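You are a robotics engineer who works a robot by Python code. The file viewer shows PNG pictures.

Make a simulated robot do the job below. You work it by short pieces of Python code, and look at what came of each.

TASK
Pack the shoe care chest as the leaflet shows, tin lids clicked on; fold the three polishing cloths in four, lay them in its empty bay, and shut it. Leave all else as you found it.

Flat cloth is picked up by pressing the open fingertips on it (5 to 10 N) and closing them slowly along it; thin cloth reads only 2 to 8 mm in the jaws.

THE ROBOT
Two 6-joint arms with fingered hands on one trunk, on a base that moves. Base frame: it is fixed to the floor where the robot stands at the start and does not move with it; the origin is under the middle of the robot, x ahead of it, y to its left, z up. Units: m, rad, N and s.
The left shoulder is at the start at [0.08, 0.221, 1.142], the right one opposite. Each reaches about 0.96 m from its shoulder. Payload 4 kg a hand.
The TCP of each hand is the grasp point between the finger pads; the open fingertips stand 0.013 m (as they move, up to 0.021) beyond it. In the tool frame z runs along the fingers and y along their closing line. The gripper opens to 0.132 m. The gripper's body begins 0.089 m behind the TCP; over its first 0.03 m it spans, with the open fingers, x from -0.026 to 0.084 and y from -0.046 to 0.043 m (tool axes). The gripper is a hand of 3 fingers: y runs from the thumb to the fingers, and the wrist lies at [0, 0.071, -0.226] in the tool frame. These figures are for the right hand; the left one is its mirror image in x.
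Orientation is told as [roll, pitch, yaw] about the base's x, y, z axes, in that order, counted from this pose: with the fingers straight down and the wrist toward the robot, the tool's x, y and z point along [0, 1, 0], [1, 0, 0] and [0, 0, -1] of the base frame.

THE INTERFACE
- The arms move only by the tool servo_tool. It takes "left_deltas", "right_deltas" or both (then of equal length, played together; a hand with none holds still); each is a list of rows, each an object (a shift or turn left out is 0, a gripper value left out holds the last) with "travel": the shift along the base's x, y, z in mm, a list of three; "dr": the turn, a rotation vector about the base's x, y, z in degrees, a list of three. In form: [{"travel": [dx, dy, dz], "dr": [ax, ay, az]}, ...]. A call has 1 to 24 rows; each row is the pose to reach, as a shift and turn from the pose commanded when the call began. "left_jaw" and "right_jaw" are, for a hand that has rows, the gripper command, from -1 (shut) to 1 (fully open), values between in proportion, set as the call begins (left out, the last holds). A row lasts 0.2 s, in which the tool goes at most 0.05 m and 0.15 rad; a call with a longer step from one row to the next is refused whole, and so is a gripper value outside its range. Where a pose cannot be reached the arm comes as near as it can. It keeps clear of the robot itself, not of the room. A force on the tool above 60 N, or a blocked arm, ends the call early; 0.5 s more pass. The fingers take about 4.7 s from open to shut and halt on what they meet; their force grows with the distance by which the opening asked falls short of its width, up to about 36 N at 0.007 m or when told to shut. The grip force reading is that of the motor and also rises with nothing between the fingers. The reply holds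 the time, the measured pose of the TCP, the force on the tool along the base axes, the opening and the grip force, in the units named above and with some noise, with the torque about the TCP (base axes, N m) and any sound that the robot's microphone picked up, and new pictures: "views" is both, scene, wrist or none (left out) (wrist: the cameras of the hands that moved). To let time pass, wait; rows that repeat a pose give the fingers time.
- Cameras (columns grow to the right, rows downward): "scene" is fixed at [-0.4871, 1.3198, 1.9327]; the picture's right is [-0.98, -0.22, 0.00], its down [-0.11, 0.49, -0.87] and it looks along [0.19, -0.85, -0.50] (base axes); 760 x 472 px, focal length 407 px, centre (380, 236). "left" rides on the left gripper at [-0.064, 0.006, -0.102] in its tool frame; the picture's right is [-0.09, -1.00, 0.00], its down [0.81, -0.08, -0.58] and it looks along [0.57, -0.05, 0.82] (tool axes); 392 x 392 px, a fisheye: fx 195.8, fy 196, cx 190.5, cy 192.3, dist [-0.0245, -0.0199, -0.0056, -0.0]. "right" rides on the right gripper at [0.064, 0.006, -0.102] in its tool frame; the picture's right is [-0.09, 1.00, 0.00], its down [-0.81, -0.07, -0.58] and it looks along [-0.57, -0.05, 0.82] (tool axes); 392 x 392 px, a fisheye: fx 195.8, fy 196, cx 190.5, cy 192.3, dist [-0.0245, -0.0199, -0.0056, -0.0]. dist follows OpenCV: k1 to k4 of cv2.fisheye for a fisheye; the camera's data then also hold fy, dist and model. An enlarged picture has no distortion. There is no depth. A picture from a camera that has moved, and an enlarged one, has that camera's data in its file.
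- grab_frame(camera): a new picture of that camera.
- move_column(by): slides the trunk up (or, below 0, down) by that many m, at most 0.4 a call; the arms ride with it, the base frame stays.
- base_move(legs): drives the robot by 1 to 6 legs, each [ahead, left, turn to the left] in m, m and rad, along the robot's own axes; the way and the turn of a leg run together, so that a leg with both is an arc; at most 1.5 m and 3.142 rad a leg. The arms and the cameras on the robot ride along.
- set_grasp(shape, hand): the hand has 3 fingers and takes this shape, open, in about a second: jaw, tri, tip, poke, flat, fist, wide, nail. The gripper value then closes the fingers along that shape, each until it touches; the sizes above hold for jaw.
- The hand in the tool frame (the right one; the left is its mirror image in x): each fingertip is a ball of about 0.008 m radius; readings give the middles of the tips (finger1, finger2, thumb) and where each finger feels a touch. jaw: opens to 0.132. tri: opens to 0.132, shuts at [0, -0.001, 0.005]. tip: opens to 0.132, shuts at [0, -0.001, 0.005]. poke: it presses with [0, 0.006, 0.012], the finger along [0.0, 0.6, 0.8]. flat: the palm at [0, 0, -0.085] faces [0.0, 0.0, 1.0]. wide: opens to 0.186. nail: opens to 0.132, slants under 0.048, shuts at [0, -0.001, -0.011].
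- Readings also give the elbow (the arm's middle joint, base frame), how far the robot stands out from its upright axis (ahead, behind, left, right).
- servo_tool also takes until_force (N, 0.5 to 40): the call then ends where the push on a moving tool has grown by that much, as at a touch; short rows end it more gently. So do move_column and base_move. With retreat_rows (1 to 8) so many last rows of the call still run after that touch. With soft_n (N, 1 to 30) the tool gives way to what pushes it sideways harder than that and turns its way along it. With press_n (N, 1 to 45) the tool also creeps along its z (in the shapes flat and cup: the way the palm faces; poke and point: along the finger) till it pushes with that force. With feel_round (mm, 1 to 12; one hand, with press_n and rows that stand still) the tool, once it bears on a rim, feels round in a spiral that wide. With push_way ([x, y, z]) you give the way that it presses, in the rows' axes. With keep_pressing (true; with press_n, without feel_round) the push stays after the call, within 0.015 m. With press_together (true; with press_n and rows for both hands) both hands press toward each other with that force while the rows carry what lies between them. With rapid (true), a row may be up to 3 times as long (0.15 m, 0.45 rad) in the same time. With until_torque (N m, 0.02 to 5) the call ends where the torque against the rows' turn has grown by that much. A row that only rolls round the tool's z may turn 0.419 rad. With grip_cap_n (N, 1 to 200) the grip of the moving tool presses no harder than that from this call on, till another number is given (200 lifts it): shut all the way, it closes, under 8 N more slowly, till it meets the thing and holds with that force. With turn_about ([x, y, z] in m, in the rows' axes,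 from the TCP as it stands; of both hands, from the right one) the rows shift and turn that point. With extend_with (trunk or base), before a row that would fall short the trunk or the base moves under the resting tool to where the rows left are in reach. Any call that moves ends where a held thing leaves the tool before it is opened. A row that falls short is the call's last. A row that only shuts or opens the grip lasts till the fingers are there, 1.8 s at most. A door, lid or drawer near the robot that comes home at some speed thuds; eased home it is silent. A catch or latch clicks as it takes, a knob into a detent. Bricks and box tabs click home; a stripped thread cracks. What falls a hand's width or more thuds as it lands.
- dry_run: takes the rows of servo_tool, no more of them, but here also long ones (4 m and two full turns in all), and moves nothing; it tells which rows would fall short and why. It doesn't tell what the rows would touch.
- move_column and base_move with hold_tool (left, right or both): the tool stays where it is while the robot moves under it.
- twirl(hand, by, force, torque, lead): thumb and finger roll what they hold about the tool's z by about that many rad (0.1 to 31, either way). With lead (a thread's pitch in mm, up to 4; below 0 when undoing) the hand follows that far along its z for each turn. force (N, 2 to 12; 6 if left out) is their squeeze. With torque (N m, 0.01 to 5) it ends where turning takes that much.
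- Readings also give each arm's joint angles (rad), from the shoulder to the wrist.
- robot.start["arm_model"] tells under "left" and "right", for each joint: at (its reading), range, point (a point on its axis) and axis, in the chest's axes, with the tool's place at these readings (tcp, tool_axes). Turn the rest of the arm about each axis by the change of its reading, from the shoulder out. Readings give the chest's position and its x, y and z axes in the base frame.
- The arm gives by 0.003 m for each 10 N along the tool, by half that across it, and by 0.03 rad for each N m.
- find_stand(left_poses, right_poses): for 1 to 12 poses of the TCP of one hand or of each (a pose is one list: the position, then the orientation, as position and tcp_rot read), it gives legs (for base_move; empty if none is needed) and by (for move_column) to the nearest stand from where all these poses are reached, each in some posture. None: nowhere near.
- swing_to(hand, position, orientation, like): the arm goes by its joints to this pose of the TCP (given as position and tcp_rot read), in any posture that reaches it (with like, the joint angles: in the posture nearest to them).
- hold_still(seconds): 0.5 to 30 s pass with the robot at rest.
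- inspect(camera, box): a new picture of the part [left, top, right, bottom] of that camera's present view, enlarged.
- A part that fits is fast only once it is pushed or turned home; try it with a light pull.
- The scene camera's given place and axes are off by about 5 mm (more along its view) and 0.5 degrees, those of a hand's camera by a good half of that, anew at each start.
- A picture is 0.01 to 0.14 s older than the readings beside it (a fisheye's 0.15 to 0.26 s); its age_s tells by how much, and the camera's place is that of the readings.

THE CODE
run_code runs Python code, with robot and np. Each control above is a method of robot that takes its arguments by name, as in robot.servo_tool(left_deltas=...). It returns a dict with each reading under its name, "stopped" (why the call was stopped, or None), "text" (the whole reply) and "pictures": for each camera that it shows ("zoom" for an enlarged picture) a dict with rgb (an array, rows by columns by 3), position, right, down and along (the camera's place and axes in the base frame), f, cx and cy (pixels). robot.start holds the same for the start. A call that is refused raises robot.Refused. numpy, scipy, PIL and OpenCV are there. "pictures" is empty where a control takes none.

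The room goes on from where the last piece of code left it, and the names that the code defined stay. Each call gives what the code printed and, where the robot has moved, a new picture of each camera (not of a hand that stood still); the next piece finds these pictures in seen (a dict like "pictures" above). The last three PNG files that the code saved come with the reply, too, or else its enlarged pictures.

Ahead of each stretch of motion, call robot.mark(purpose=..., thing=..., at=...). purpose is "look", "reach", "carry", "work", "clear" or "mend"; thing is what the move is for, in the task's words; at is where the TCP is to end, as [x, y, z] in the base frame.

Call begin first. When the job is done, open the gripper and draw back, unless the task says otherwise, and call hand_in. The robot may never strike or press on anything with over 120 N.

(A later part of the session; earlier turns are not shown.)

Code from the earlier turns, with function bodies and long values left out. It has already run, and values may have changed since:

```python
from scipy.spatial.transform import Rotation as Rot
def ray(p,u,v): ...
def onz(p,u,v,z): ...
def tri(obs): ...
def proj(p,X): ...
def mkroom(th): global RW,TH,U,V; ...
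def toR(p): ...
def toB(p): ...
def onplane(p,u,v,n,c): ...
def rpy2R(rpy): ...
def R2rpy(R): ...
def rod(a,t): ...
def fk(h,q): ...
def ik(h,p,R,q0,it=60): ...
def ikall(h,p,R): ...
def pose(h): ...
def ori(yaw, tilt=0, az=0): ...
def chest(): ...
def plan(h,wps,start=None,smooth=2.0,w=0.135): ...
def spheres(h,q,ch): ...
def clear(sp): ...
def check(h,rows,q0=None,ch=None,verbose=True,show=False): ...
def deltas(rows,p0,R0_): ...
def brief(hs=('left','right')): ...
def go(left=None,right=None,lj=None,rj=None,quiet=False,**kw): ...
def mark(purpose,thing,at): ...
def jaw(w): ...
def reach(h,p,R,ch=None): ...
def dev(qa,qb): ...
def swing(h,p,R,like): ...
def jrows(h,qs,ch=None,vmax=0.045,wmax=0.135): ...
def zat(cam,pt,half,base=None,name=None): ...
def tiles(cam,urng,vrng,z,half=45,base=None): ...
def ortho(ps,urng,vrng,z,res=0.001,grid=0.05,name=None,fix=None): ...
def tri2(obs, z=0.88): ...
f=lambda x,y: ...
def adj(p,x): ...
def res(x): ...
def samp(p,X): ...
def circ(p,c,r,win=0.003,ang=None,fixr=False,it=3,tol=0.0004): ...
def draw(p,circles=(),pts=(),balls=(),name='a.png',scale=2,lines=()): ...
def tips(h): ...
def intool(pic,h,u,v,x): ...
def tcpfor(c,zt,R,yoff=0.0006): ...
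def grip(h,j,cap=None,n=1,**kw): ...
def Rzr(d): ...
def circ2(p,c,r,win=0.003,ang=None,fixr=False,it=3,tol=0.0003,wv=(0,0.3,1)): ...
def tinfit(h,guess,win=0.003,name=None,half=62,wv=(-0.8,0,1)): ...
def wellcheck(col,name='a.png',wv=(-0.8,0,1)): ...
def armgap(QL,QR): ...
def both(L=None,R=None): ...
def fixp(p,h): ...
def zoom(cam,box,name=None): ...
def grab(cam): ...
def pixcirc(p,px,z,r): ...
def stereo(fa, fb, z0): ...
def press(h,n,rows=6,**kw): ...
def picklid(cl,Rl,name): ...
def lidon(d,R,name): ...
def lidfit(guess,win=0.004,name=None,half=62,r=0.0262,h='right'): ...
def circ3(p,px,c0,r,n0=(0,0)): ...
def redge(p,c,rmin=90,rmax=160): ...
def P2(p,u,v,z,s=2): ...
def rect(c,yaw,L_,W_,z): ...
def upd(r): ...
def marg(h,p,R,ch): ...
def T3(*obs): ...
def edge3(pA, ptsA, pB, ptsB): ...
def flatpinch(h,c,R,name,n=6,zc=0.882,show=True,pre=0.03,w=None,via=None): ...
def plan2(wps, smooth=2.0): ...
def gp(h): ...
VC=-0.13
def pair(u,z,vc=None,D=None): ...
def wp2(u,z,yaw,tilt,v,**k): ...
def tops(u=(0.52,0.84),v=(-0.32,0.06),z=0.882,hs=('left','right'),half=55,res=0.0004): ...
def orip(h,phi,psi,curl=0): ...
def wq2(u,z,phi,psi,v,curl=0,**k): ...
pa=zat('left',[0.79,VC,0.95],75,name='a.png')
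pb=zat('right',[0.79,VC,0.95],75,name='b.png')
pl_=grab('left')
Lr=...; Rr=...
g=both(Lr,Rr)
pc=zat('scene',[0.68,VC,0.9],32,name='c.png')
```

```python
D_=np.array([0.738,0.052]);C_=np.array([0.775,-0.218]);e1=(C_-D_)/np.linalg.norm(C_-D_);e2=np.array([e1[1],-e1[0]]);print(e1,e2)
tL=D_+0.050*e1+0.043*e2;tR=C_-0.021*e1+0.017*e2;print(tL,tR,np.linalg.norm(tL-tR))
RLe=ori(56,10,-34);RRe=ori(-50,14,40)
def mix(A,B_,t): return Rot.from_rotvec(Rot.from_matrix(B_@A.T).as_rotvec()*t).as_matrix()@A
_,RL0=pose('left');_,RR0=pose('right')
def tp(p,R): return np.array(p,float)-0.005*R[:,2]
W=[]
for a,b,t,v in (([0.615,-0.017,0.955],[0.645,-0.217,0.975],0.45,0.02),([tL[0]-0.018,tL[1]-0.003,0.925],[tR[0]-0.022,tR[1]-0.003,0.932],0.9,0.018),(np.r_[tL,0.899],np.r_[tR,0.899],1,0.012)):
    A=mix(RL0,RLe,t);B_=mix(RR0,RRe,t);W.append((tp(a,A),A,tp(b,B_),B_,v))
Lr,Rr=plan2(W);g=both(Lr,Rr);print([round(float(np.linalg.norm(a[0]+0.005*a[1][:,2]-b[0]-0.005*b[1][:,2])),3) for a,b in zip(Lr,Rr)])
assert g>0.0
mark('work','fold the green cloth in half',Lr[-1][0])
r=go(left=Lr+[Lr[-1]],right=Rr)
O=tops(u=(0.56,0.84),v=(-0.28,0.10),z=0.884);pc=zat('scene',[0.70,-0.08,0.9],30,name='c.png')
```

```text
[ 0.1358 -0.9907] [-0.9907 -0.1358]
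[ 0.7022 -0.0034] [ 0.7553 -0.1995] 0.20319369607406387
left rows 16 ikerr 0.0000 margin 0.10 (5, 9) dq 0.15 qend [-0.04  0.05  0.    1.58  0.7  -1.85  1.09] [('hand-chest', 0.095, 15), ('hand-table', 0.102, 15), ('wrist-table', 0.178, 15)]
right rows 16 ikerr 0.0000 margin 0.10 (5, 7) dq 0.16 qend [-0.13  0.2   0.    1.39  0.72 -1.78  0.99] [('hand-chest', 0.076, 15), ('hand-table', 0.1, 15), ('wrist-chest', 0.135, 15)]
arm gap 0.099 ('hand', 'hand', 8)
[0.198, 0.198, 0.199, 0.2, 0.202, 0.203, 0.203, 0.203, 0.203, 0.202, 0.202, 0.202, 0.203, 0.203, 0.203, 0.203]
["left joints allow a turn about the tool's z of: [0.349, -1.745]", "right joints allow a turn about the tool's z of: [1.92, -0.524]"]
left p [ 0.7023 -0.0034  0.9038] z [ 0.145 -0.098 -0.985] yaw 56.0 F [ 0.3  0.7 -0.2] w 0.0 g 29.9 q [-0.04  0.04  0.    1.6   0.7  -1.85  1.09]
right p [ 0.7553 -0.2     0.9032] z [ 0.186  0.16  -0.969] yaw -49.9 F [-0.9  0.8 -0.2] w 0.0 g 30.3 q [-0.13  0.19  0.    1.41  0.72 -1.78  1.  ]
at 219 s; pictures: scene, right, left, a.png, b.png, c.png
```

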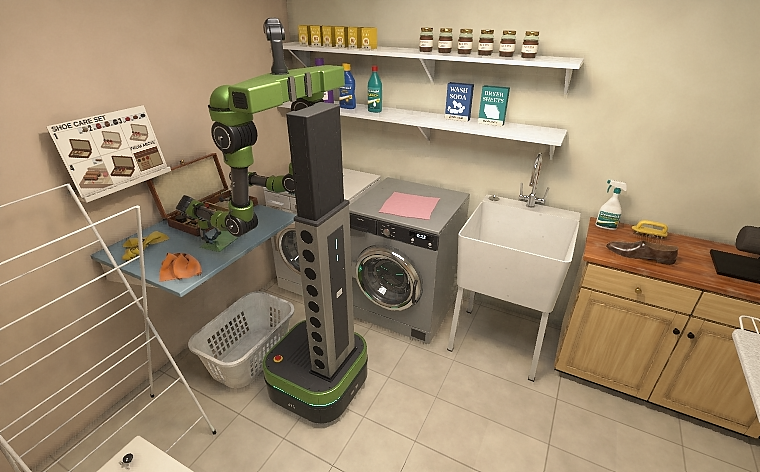

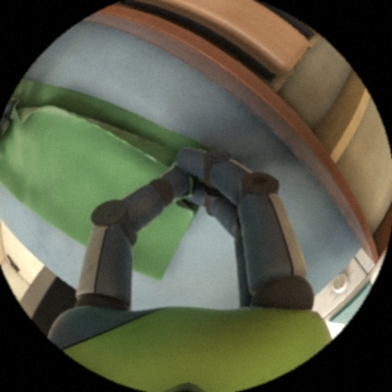

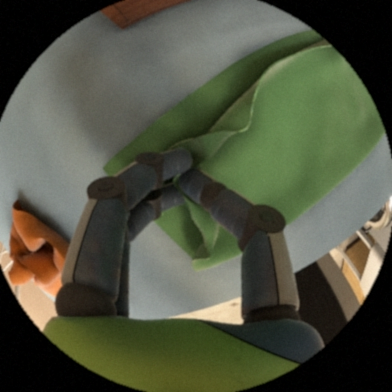

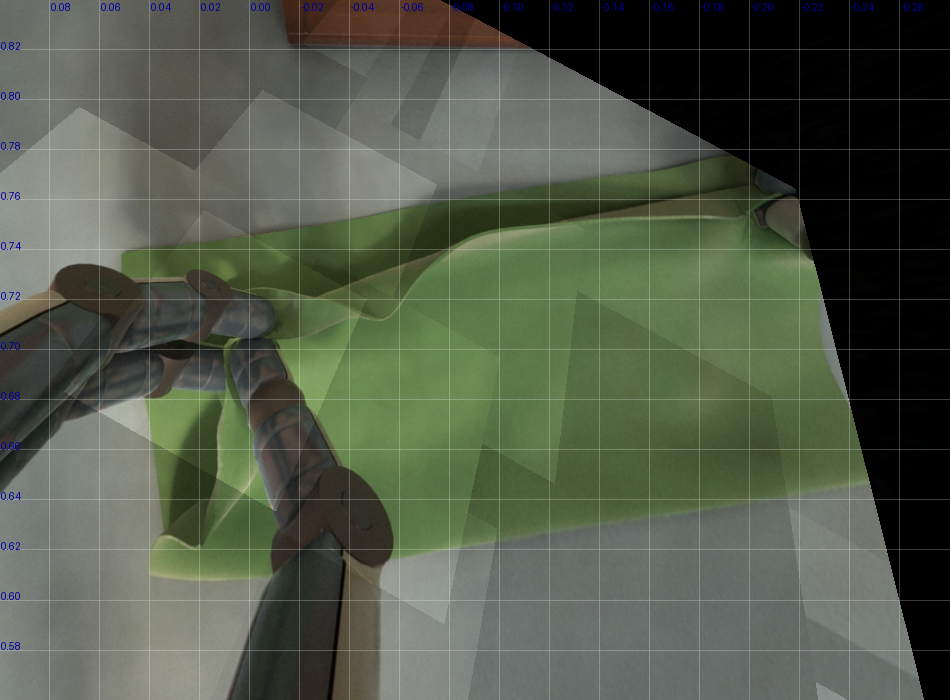

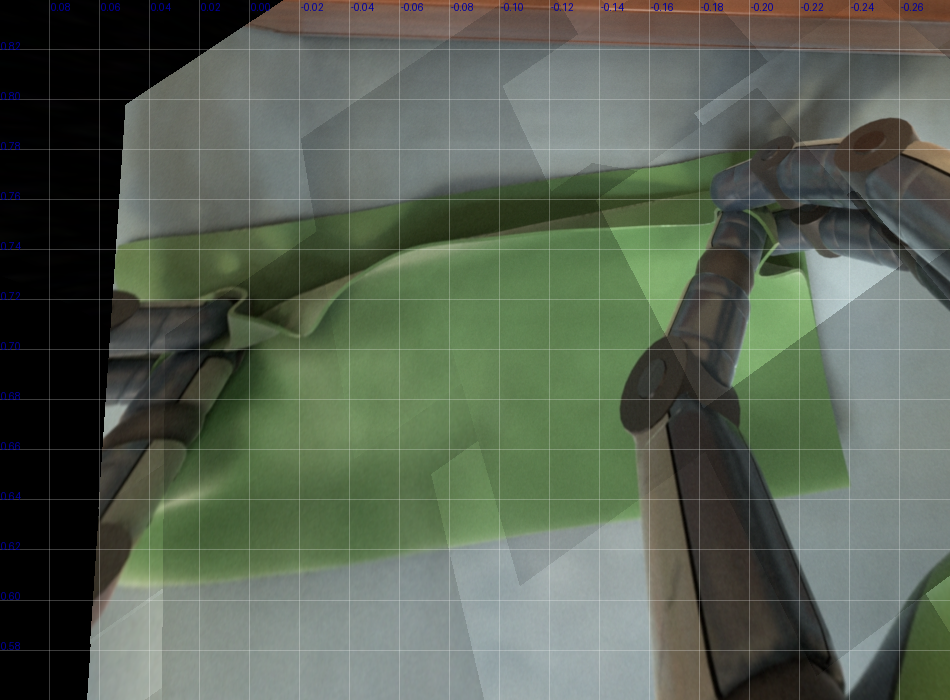

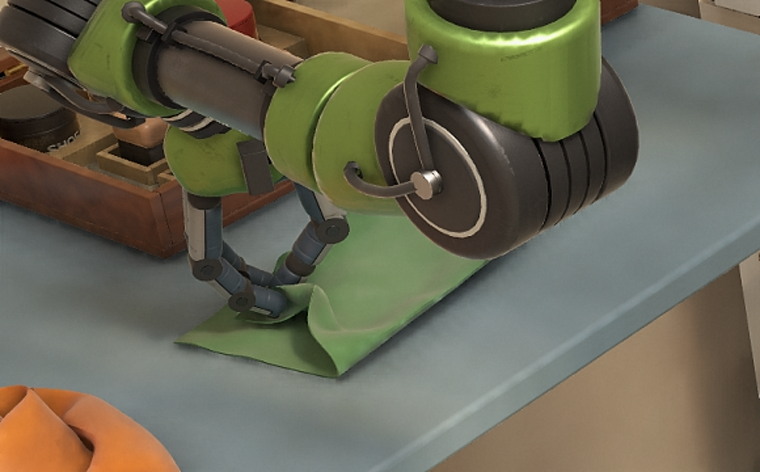

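```python
pl,Rl_=pose('left');pr,Rr_=pose('right')
hz=lambda R:np.r_[R[:2,1]/np.linalg.norm(R[:2,1]),0]
Lr,Rr=plan2([(pl+hz(Rl_)*0.024+[0,0,0.002],None,pr+hz(Rr_)*0.018+[0,0,0.002],None,0.02,9),(pl+hz(Rl_)*0.03+[0,0,0.05],None,pr+hz(Rr_)*0.022+[0,0,0.05],None,0.015)],smooth=1.5)
mark('clear','green cloth, folded in half',Lr[-1][0])
r=go(left=Lr+[Lr[-1]],right=Rr,lj=jaw(0.05),rj=jaw(0.05))
O=tops(u=(0.56,0.84),v=(-0.28,0.10),z=0.884);pc=zat('scene',[0.70,-0.08,0.9],30,name='c.png')
```

```text
["left joints allow a turn about the tool's z of: [0.0, -1.92]", "right joints allow a turn about the tool's z of: [1.92, -0.175]"]
left p [0.7181 0.0218 0.9538] z [ 0.146 -0.096 -0.985] yaw 56.1 F [0.5 1.3 0. ] w 0.0502 g 0.1 q [ 0.02  0.09  0.    1.7   0.72 -1.99  1.13]
right p [ 0.7689 -0.2176  0.9536] z [ 0.185  0.158 -0.97 ] yaw -49.9 F [-1.   0.3 -1.2] w 0.0499 g 0.1 q [-0.09  0.22  0.    1.52  0.74 -1.92  1.06]
at 223 s; pictures: scene, right, left, a.png, b.png, c.png
```

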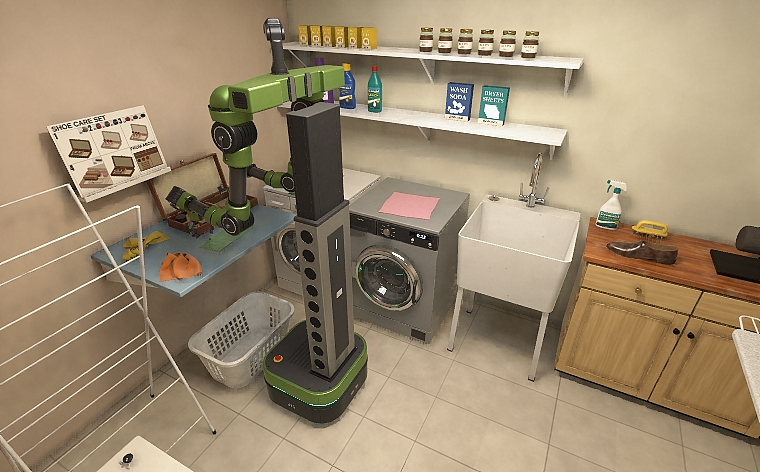

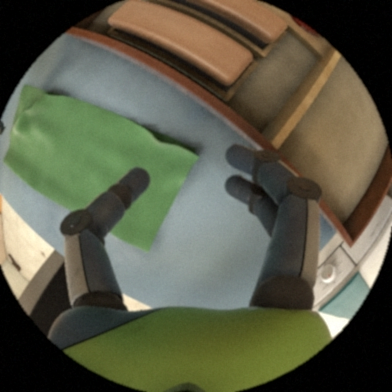

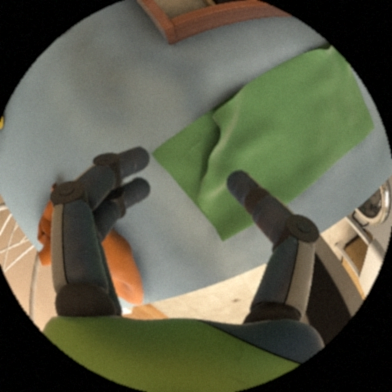

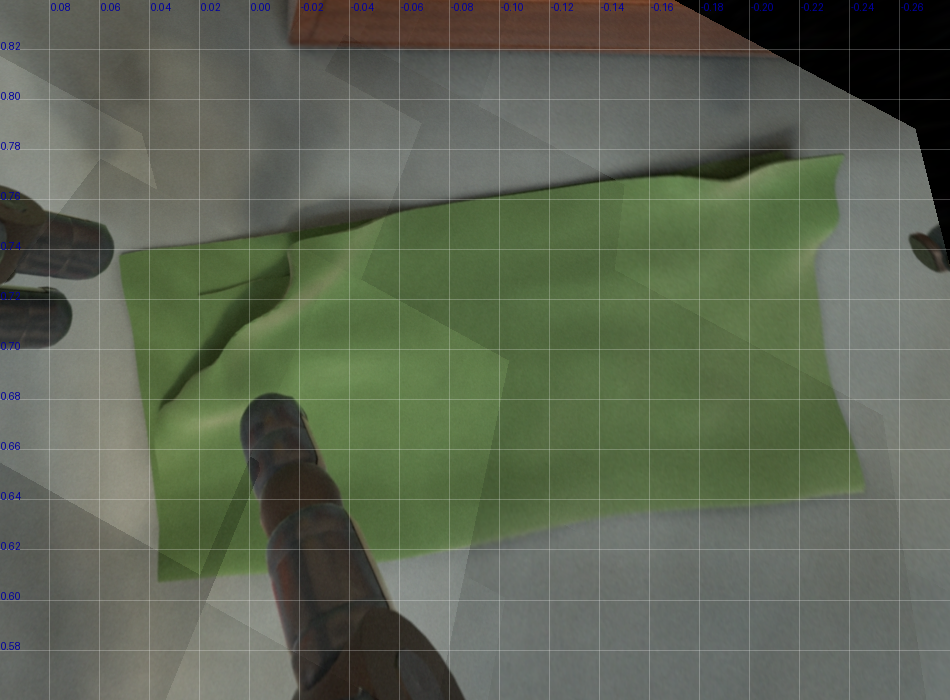

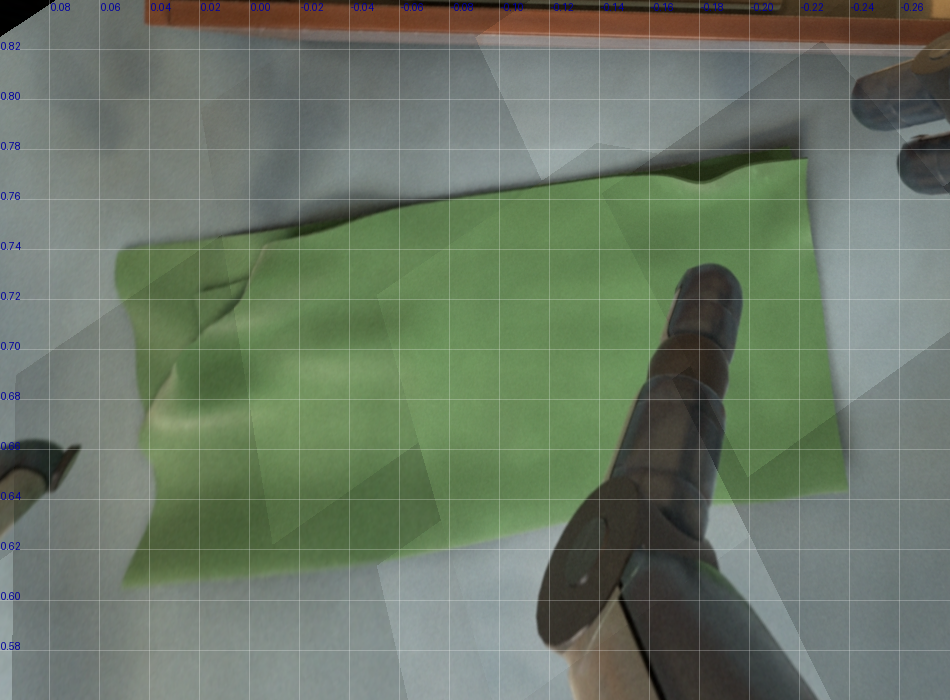

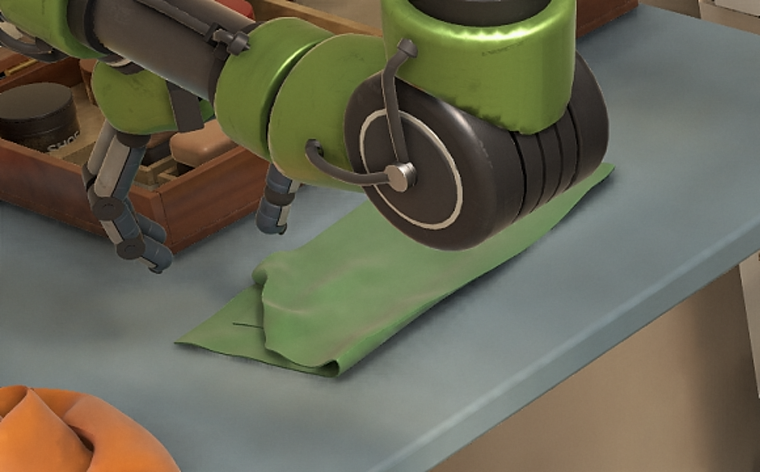

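```python
pa=zat('left',[0.71,0.015,0.886],42);draw(pa,name='a.png');pb=zat('right',[0.71,0.015,0.886],22);draw(pb,name='b.png');pc=zat('scene',[0.70,0.01,0.886],11,name='c.png')
```

```text
at 223 s; pictures: a.png, b.png, c.png
```

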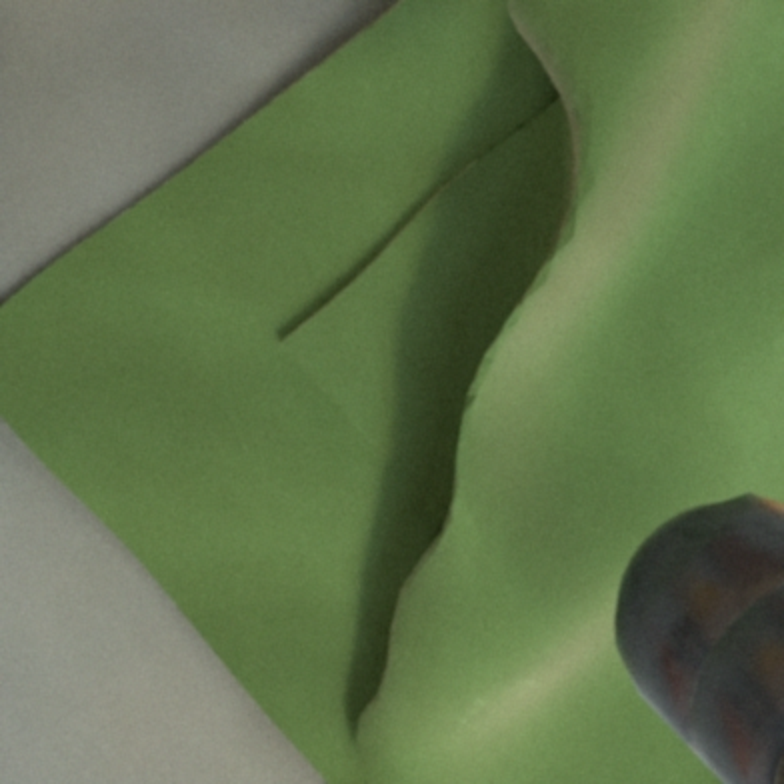

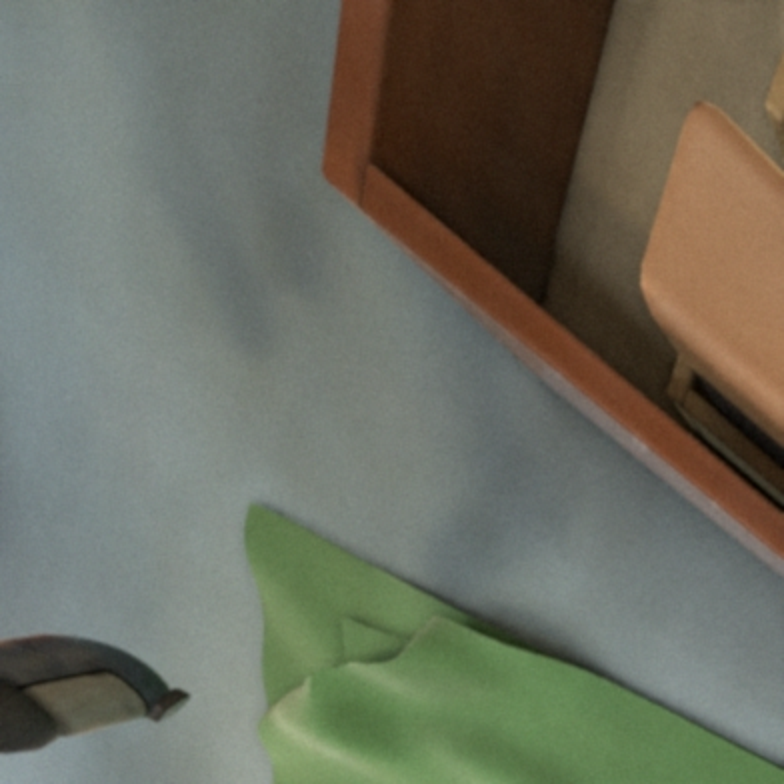

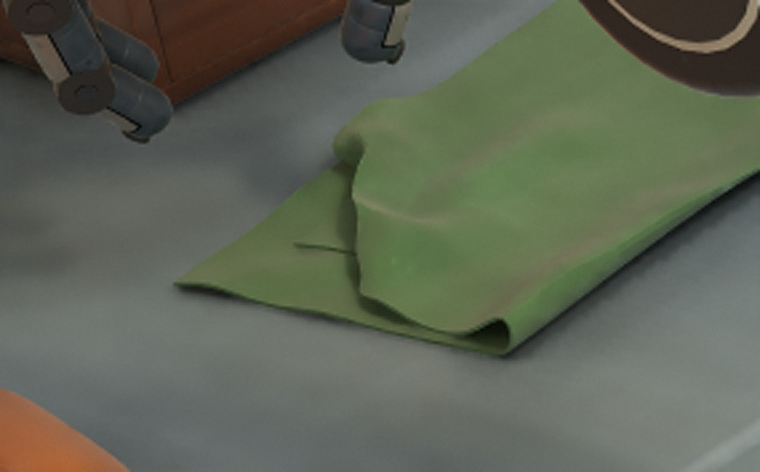

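```python
cS=np.array([0.692,-0.0925]);RS=ori(-82,3,8)
pg=tcpfor(cS,0.892,RS,yoff=0)
Lr=plan('left',[([0.74,0.17,1.02],ori(95,30,-10),0.03)])
Rr=plan('right',[(pg+[0,0,0.04],RS,0.03)])
both(Lr,Rr)
mark('reach','green cloth, middle of the strip',pg)
r=go(left=Lr,right=Rr,rj=jaw(0.044))
flatpinch('right',cS,RS,'green cloth, middle of the strip',n=7,zc=0.884,pre=0.02)
pc=zat('left',[0.69,-0.09,0.9],45,name='c.png')
```

```text
left rows 8 ikerr 0.0000 margin 0.03 (5, 0) dq 0.09 qend [ 0.48 -0.05  0.    1.94  0.96 -1.71  1.23] [('wrist-rack2', 0.058, 7), ('fore-rack2', 0.091, 7), ('wrist-rack3', 0.114, 7)]
right rows 7 ikerr 0.0000 margin 0.12 (5, 0) dq 0.16 qend [-0.45  0.11  0.    1.62  0.65 -1.47  1.88] [('hand-chest', 0.112, 6), ('hand-table', 0.136, 6), ('wrist-chest', 0.179, 0)]
arm gap 0.157 ('hand', 'hand', 0)
["left joints allow a turn about the tool's z of: [0.524, -1.571]", "right joints allow a turn about the tool's z of: [0.873, -0.873]"]
left p [0.7405 0.1704 1.0201] z [ 0.491 -0.091 -0.867] yaw 93.2 F [ 1.   0.3 -1.7] w 0.0502 g 0.0 q [ 0.48 -0.05  0.    1.94  0.97 -1.72  1.23]
right p [ 0.6917 -0.0914  0.9366] z [ 0.051  0.003 -0.999] yaw -82.0 F [ 0.   0.2 -0.6] w 0.0438 g 0.0 q [-0.45  0.11  0.    1.63  0.64 -1.47  1.88]
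right rows 3 ikerr 0.0000 margin 0.56 (5, 0) dq 0.04 qend [-0.44  0.11  0.    1.53  0.66 -1.4   1.82] [('hand-chest', 0.086, 2), ('hand-table', 0.105, 2), ('wrist-chest', 0.169, 2)]
["right joints allow a turn about the tool's z of: [0.873, -1.047]"]
None [] t 227.6 [-0.67, 0.43, 1.67]
right p [ 0.692  -0.0927  0.8954] z [ 0.052  0.002 -0.999] yaw -82.0 F [-2.1 -1.   9. ] w 0.0445 g 0.0 q [-0.45  0.11  0.    1.51  0.65 -1.38  1.81]
None 232.2 [[0.0121, 0.0076, 0.0029], [-0.0122, 0.006, 0.0041], [0.0, -0.0076, 0.0022]]
right p [ 0.6929 -0.0931  0.8955] z [ 0.052  0.004 -0.999] yaw -82.0 F [-0.4 -0.8  6.4] w 0.0037 g 29.8 q [-0.44  0.11  0.    1.51  0.66 -1.38  1.8 ]
at 232 s; pictures: scene, right, left, a.png, b.png, c.png
```

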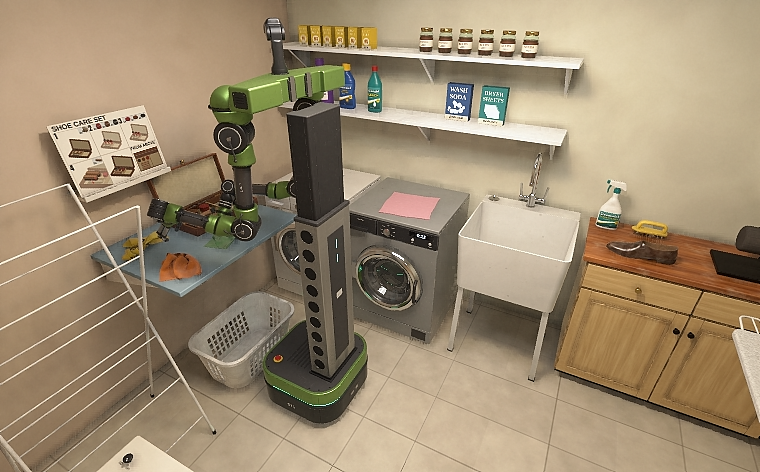

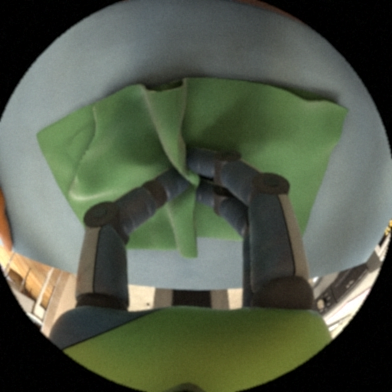

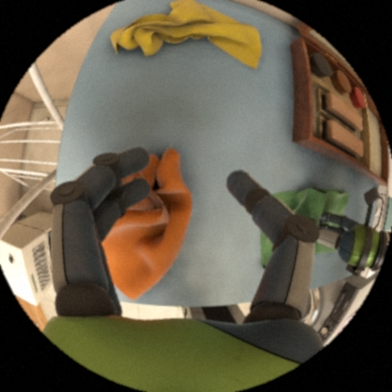

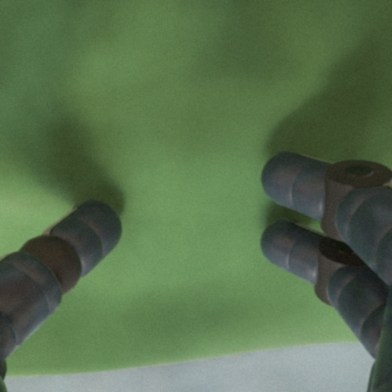

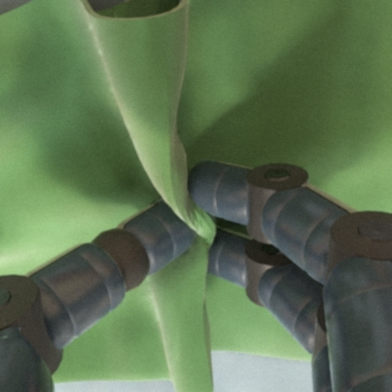

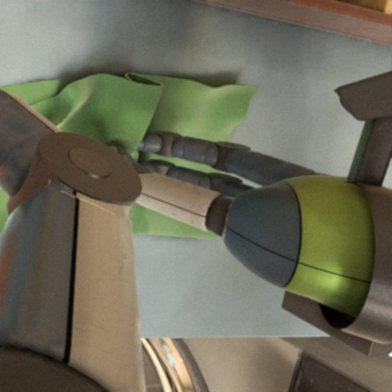

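```python
O=tops(u=(0.58,0.82),v=(-0.28,0.10),z=0.884,hs=('right',));zoom('right',[125,60,205,140],'b.png');pc=zat('left',[0.76,-0.085,0.89],14,name='c.png')
```

```text
at 232 s; pictures: a.png, b.png, c.png
```

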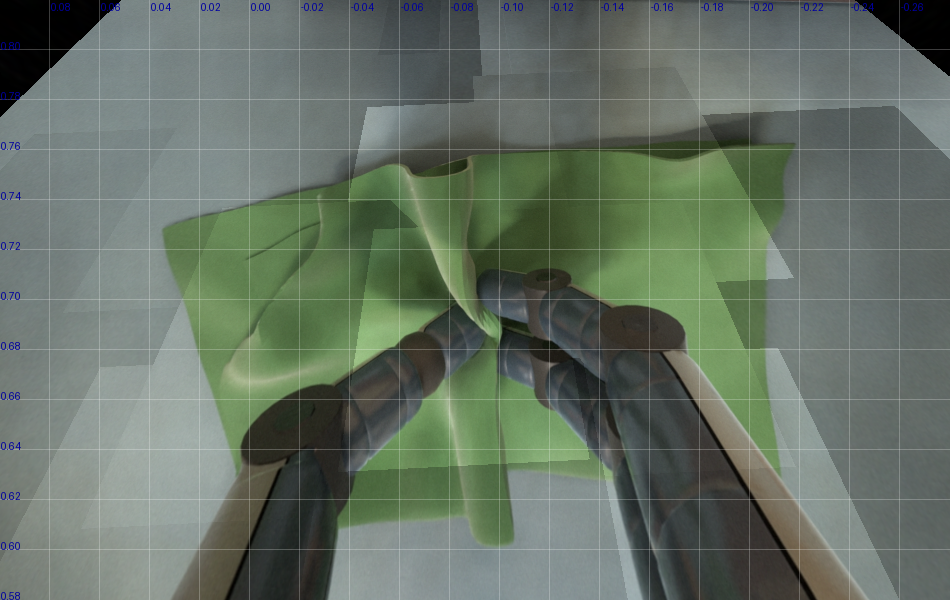

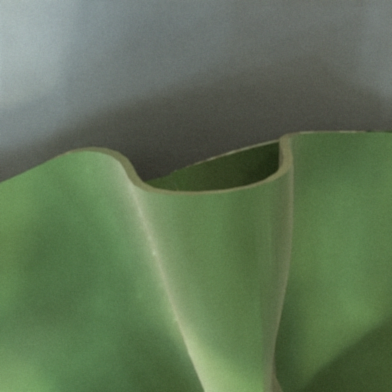

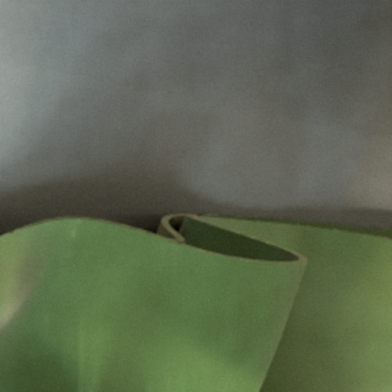

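```python
p,R=pose('right');p1=np.array([0.715,-0.11,1.045])
rows=plan('right',[(p+[0,0,0.05],R,0.018),(p1,ori(-75,15,10),0.022)]);both(None,rows)
mark('work','fold the green cloth in four',p1)
r=go(right=rows+[rows[-1]]*2)
pa=zat('left',[0.715,-0.11,0.98],55,name='a.png');pb=zoom('right',[90,70,290,270],'b.png');pc=zat('scene',[0.715,-0.11,0.98],25,name='c.png')
```

```text
right rows 10 ikerr 0.0000 margin 0.35 (5, 9) dq 0.06 qend [-0.4   0.11  0.    1.93  0.64 -1.66  1.8 ] [('hand-chest', 0.081, 0), ('hand-table', 0.099, 0), ('wrist-chest', 0.164, 0)]
arm gap 0.180 ('fing', 'hand', 2)
["right joints allow a turn about the tool's z of: [1.047, -0.524]"]
right p [ 0.7142 -0.1097  1.0417] z [ 0.252  0.052 -0.966] yaw -75.0 F [-0.7 -0.1 -1.6] w 0.0037 g 30.3 q [-0.4   0.1   0.    1.94  0.64 -1.65  1.8 ]
at 236 s; pictures: scene, right, a.png, b.png, c.png
```

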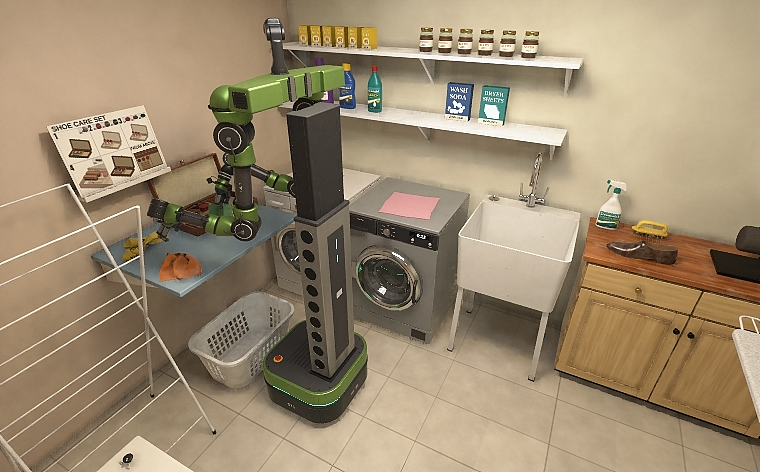

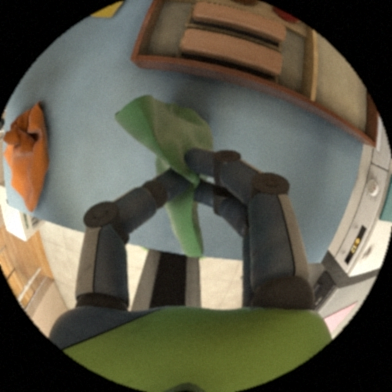

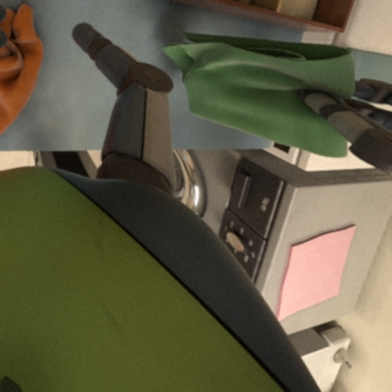

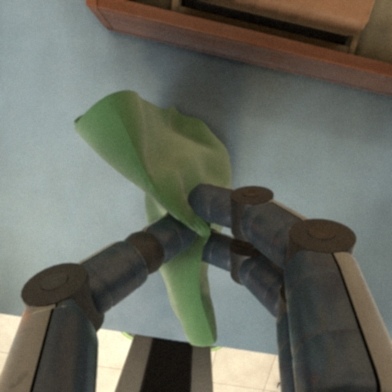

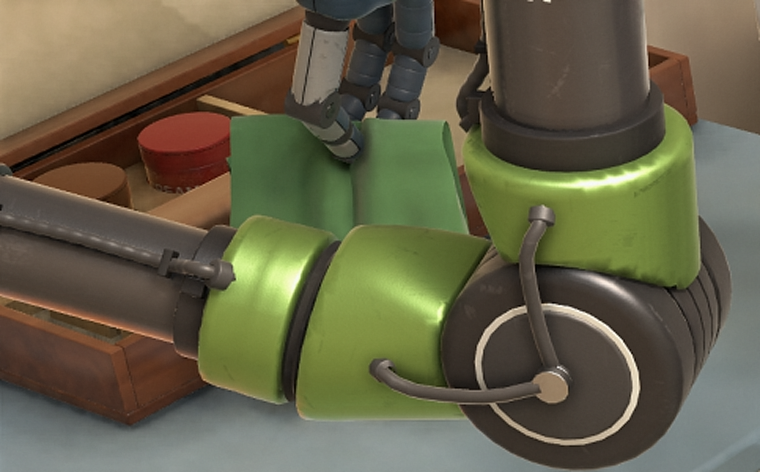

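```python
pl_=grab('left');draw(pl_,name='b.png');pa=zat('left',[0.74,-0.10,0.95],32);draw(pa,name='a.png');pb=zoom('right',[105,80,225,200]);draw(pb,name='c.png')
```

```text
at 236 s; pictures: b.png, a.png, c.png
```

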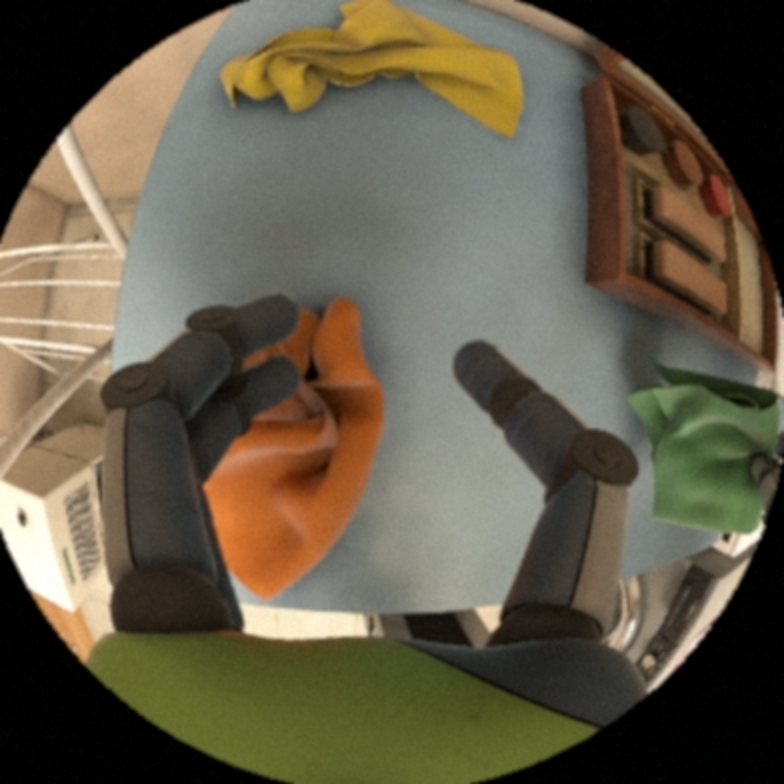

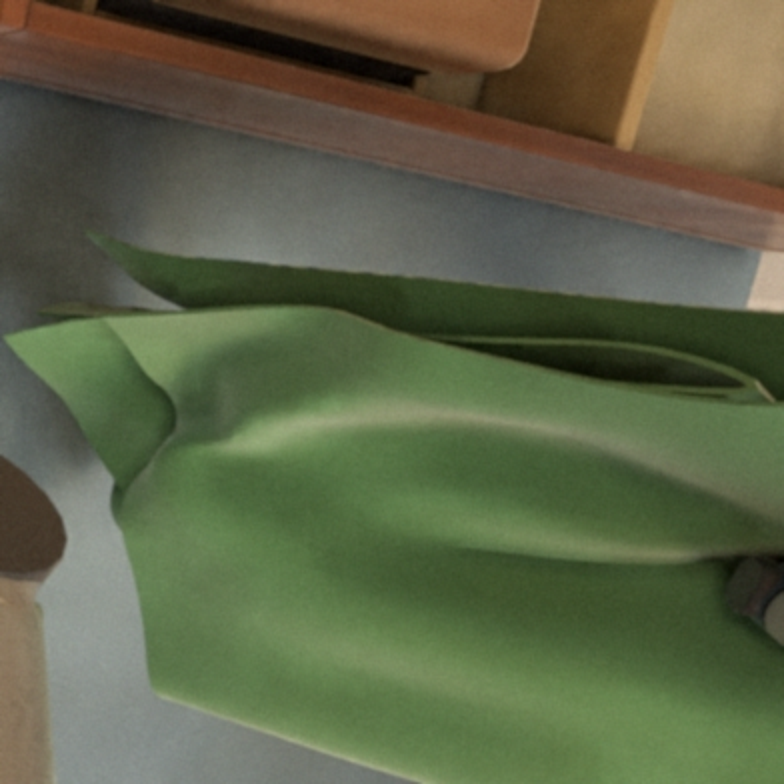

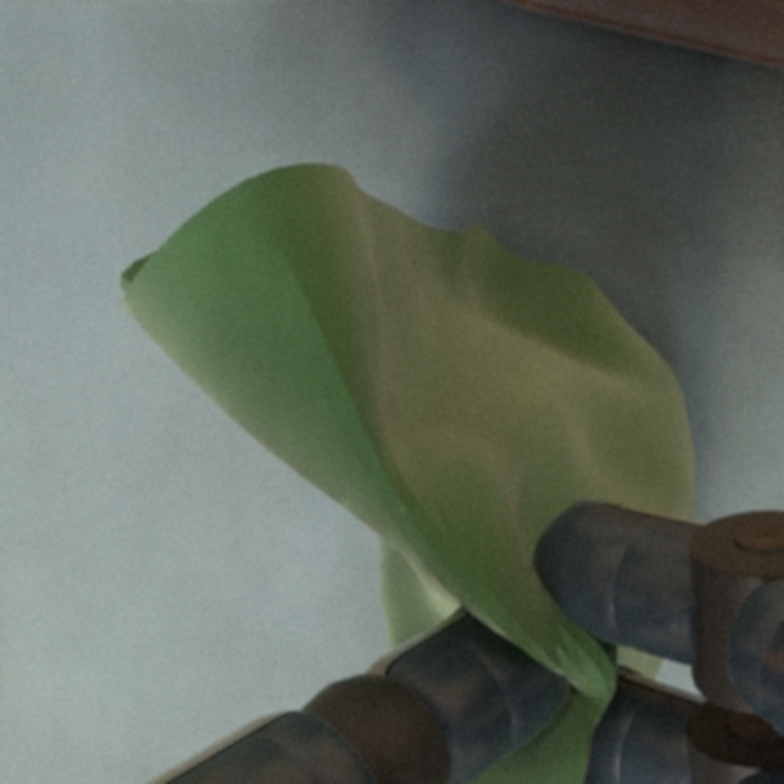

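```python
for y in (-165,-170,-175,-180):print(y,[round(float(marg('right',p,ori(y,t,y+180),chest())[0]),2) for p,t in (([0.99,-0.352,1.04],20),([0.99,-0.352,1.0],22),([0.88,-0.352,0.93],28))])
Rbay=ori(-171,20,9)
rows=plan('right',[([0.78,-0.22,1.065],ori(-115,14,10)),([0.975,-0.352,1.045],Rbay,0.03)],smooth=2.5);q,e,mm,Q=check('right',rows);assert e<1e-3
mark('carry','folded green cloth to the empty bay',rows[-1][0])
r=go(right=rows+[rows[-1]]*2,grip_cap_n=12,rj=-1)
O=tops(u=(0.80,1.06),v=(-0.47,-0.23),z=0.928,hs=('right',));pb=zoom('right',[90,70,290,270],'b.png');pa=zat('left',[0.98,-0.35,0.97],20,name='c.png')
```

```text
-165 [0.34, 0.44, 0.72]
-170 [0.19, 0.27, 0.51]
-175 [0.04, 0.08, 0.24]
-180 [-1.0, -1.0, -1.0]
right rows 16 ikerr 0.0000 margin 0.15 (6, 15) dq 0.11 qend [ 0.05  0.42  0.    1.41  0.26 -0.8   2.85] [('hand-clid3', 0.094, 15), ('hand-clid2', 0.118, 15), ('hand-clid1', 0.155, 15)]
["right joints allow a turn about the tool's z of: [0.0, -5.934]"]
right p [ 0.9751 -0.3526  1.0445] z [ 0.34   0.051 -0.939] yaw -171.1 F [-1.7  0.4 -0.5] w 0.003 g 11.9 q [ 0.05  0.4   0.    1.43  0.26 -0.81  2.86]
at 240 s; pictures: scene, right, a.png, b.png, c.png
```

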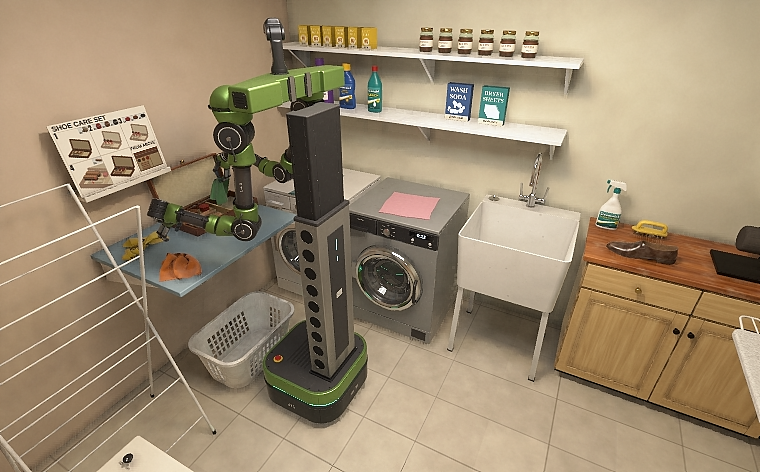

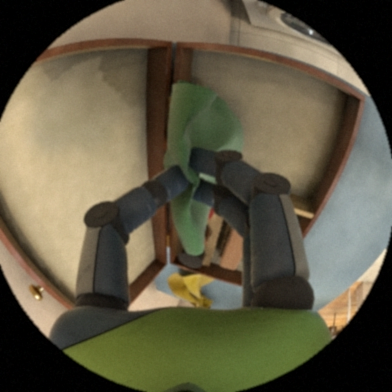

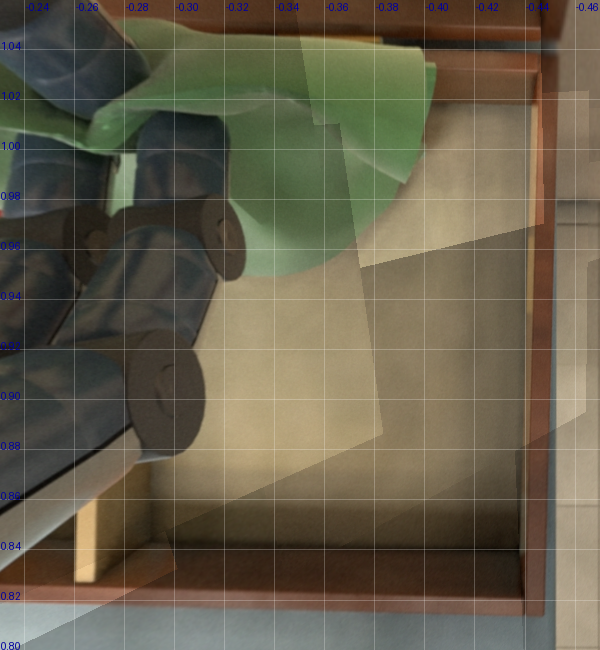

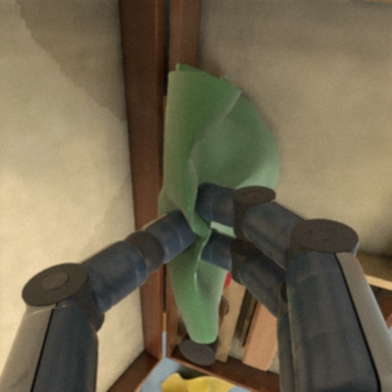

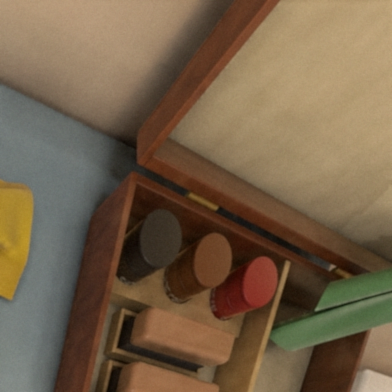

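```python
Rb_=lambda t:ori(-174,t,6)
rows=plan('right',[([1.0,-0.356,1.008],Rb_(20),0.015),([0.955,-0.356,0.973],Rb_(22),0.013),([0.91,-0.356,0.943],Rb_(25),0.013),([0.878,-0.356,0.928],Rb_(27),0.012)],smooth=1.5);q,e,mm,Q=check('right',rows);assert e<1e-3
mark('carry','lay the folded green cloth in the bay',rows[-1][0])
r=go(right=rows+[rows[-1]],until_force=6)
O=tops(u=(0.80,1.06),v=(-0.47,-0.23),z=0.893,hs=('right',));pb=zoom('right',[60,50,300,270],'b.png');pc=zat('scene',[0.92,-0.35,0.92],20,name='c.png')
```

```text
right rows 16 ikerr 0.0000 margin 0.11 (6, 3) dq 0.07 qend [ 0.07  0.07  0.    1.48  0.4  -0.42  2.7 ] [('hand-chest', 0.066, 15), ('hand-clid3', 0.074, 3), ('hand-clid2', 0.079, 3)]
["right joints allow a turn about the tool's z of: [0.0, -5.934]"]
right p [ 0.8776 -0.3562  0.9286] z [ 0.449  0.048 -0.892] yaw -174.2 F [-1.2 -0.6 -0.6] w 0.003 g 12.2 q [ 0.07  0.07  0.    1.49  0.39 -0.43  2.72]
at 249 s; pictures: scene, right, a.png, b.png, c.png
```

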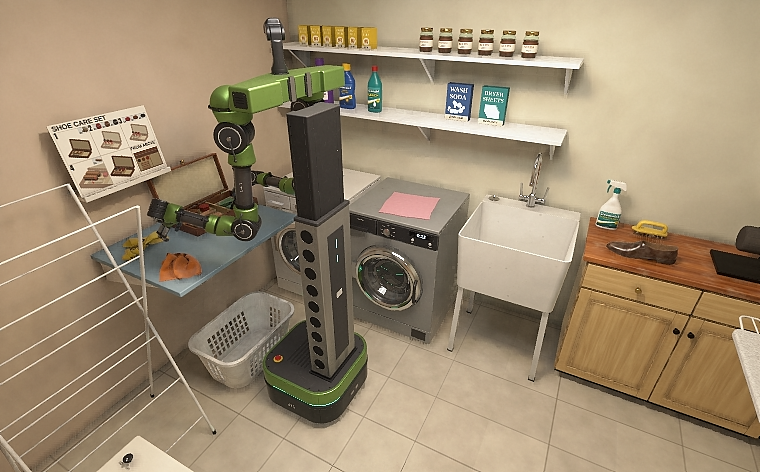

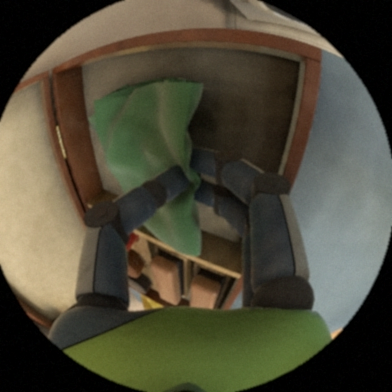

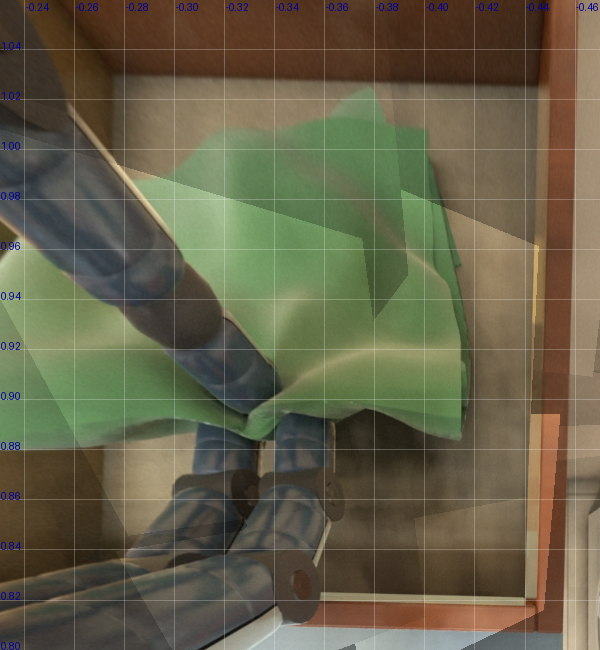

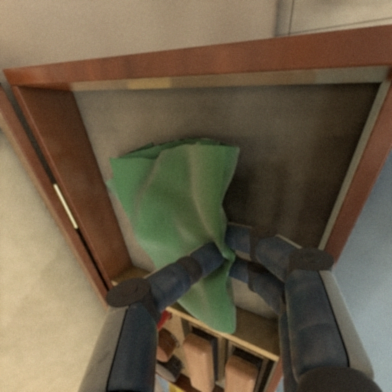

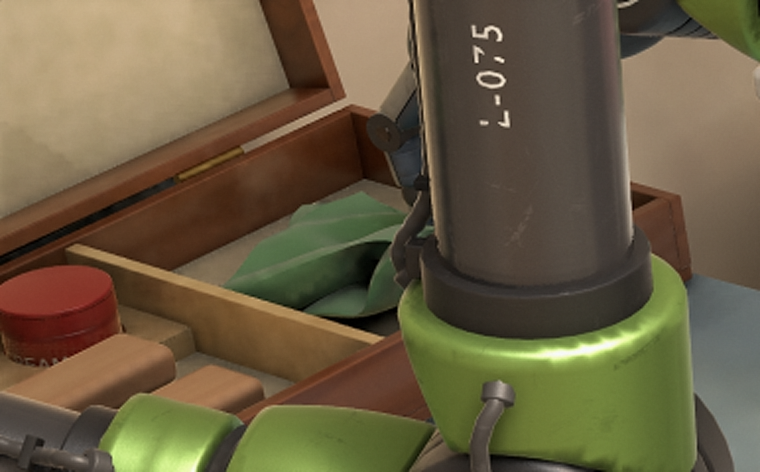

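```python
p,R=pose('right')
rows=plan('right',[(p+[-0.002,0,0.006],R,0.02,6),(p+[-0.012,0,0.035],R,0.012),(p+[0.0,0,0.085],ori(-165,15,15),0.02)],smooth=1.5)
mark('clear','green cloth in the bay',rows[-1][0])
r=go(right=rows+[rows[-1]],rj=jaw(0.04))
O=tops(u=(0.80,1.06),v=(-0.47,-0.23),z=0.895,hs=('right',),res=0.0003,half=45);pb=zat('right',[0.93,-0.356,0.895],75);draw(pb,name='b.png');pc=zat('scene',[0.92,-0.35,0.92],16,name='c.png')
```

```text
["right joints allow a turn about the tool's z of: [0.175, -1.92]"]
right p [ 0.8775 -0.3558  1.014 ] z [ 0.253  0.066 -0.965] yaw -164.9 F [-0.5  0.1 -1.5] w 0.0402 g 0.1 q [ 0.09  0.19  0.    1.68  0.36 -0.96  2.72]
at 252 s; pictures: scene, right, a.png, b.png, c.png
```

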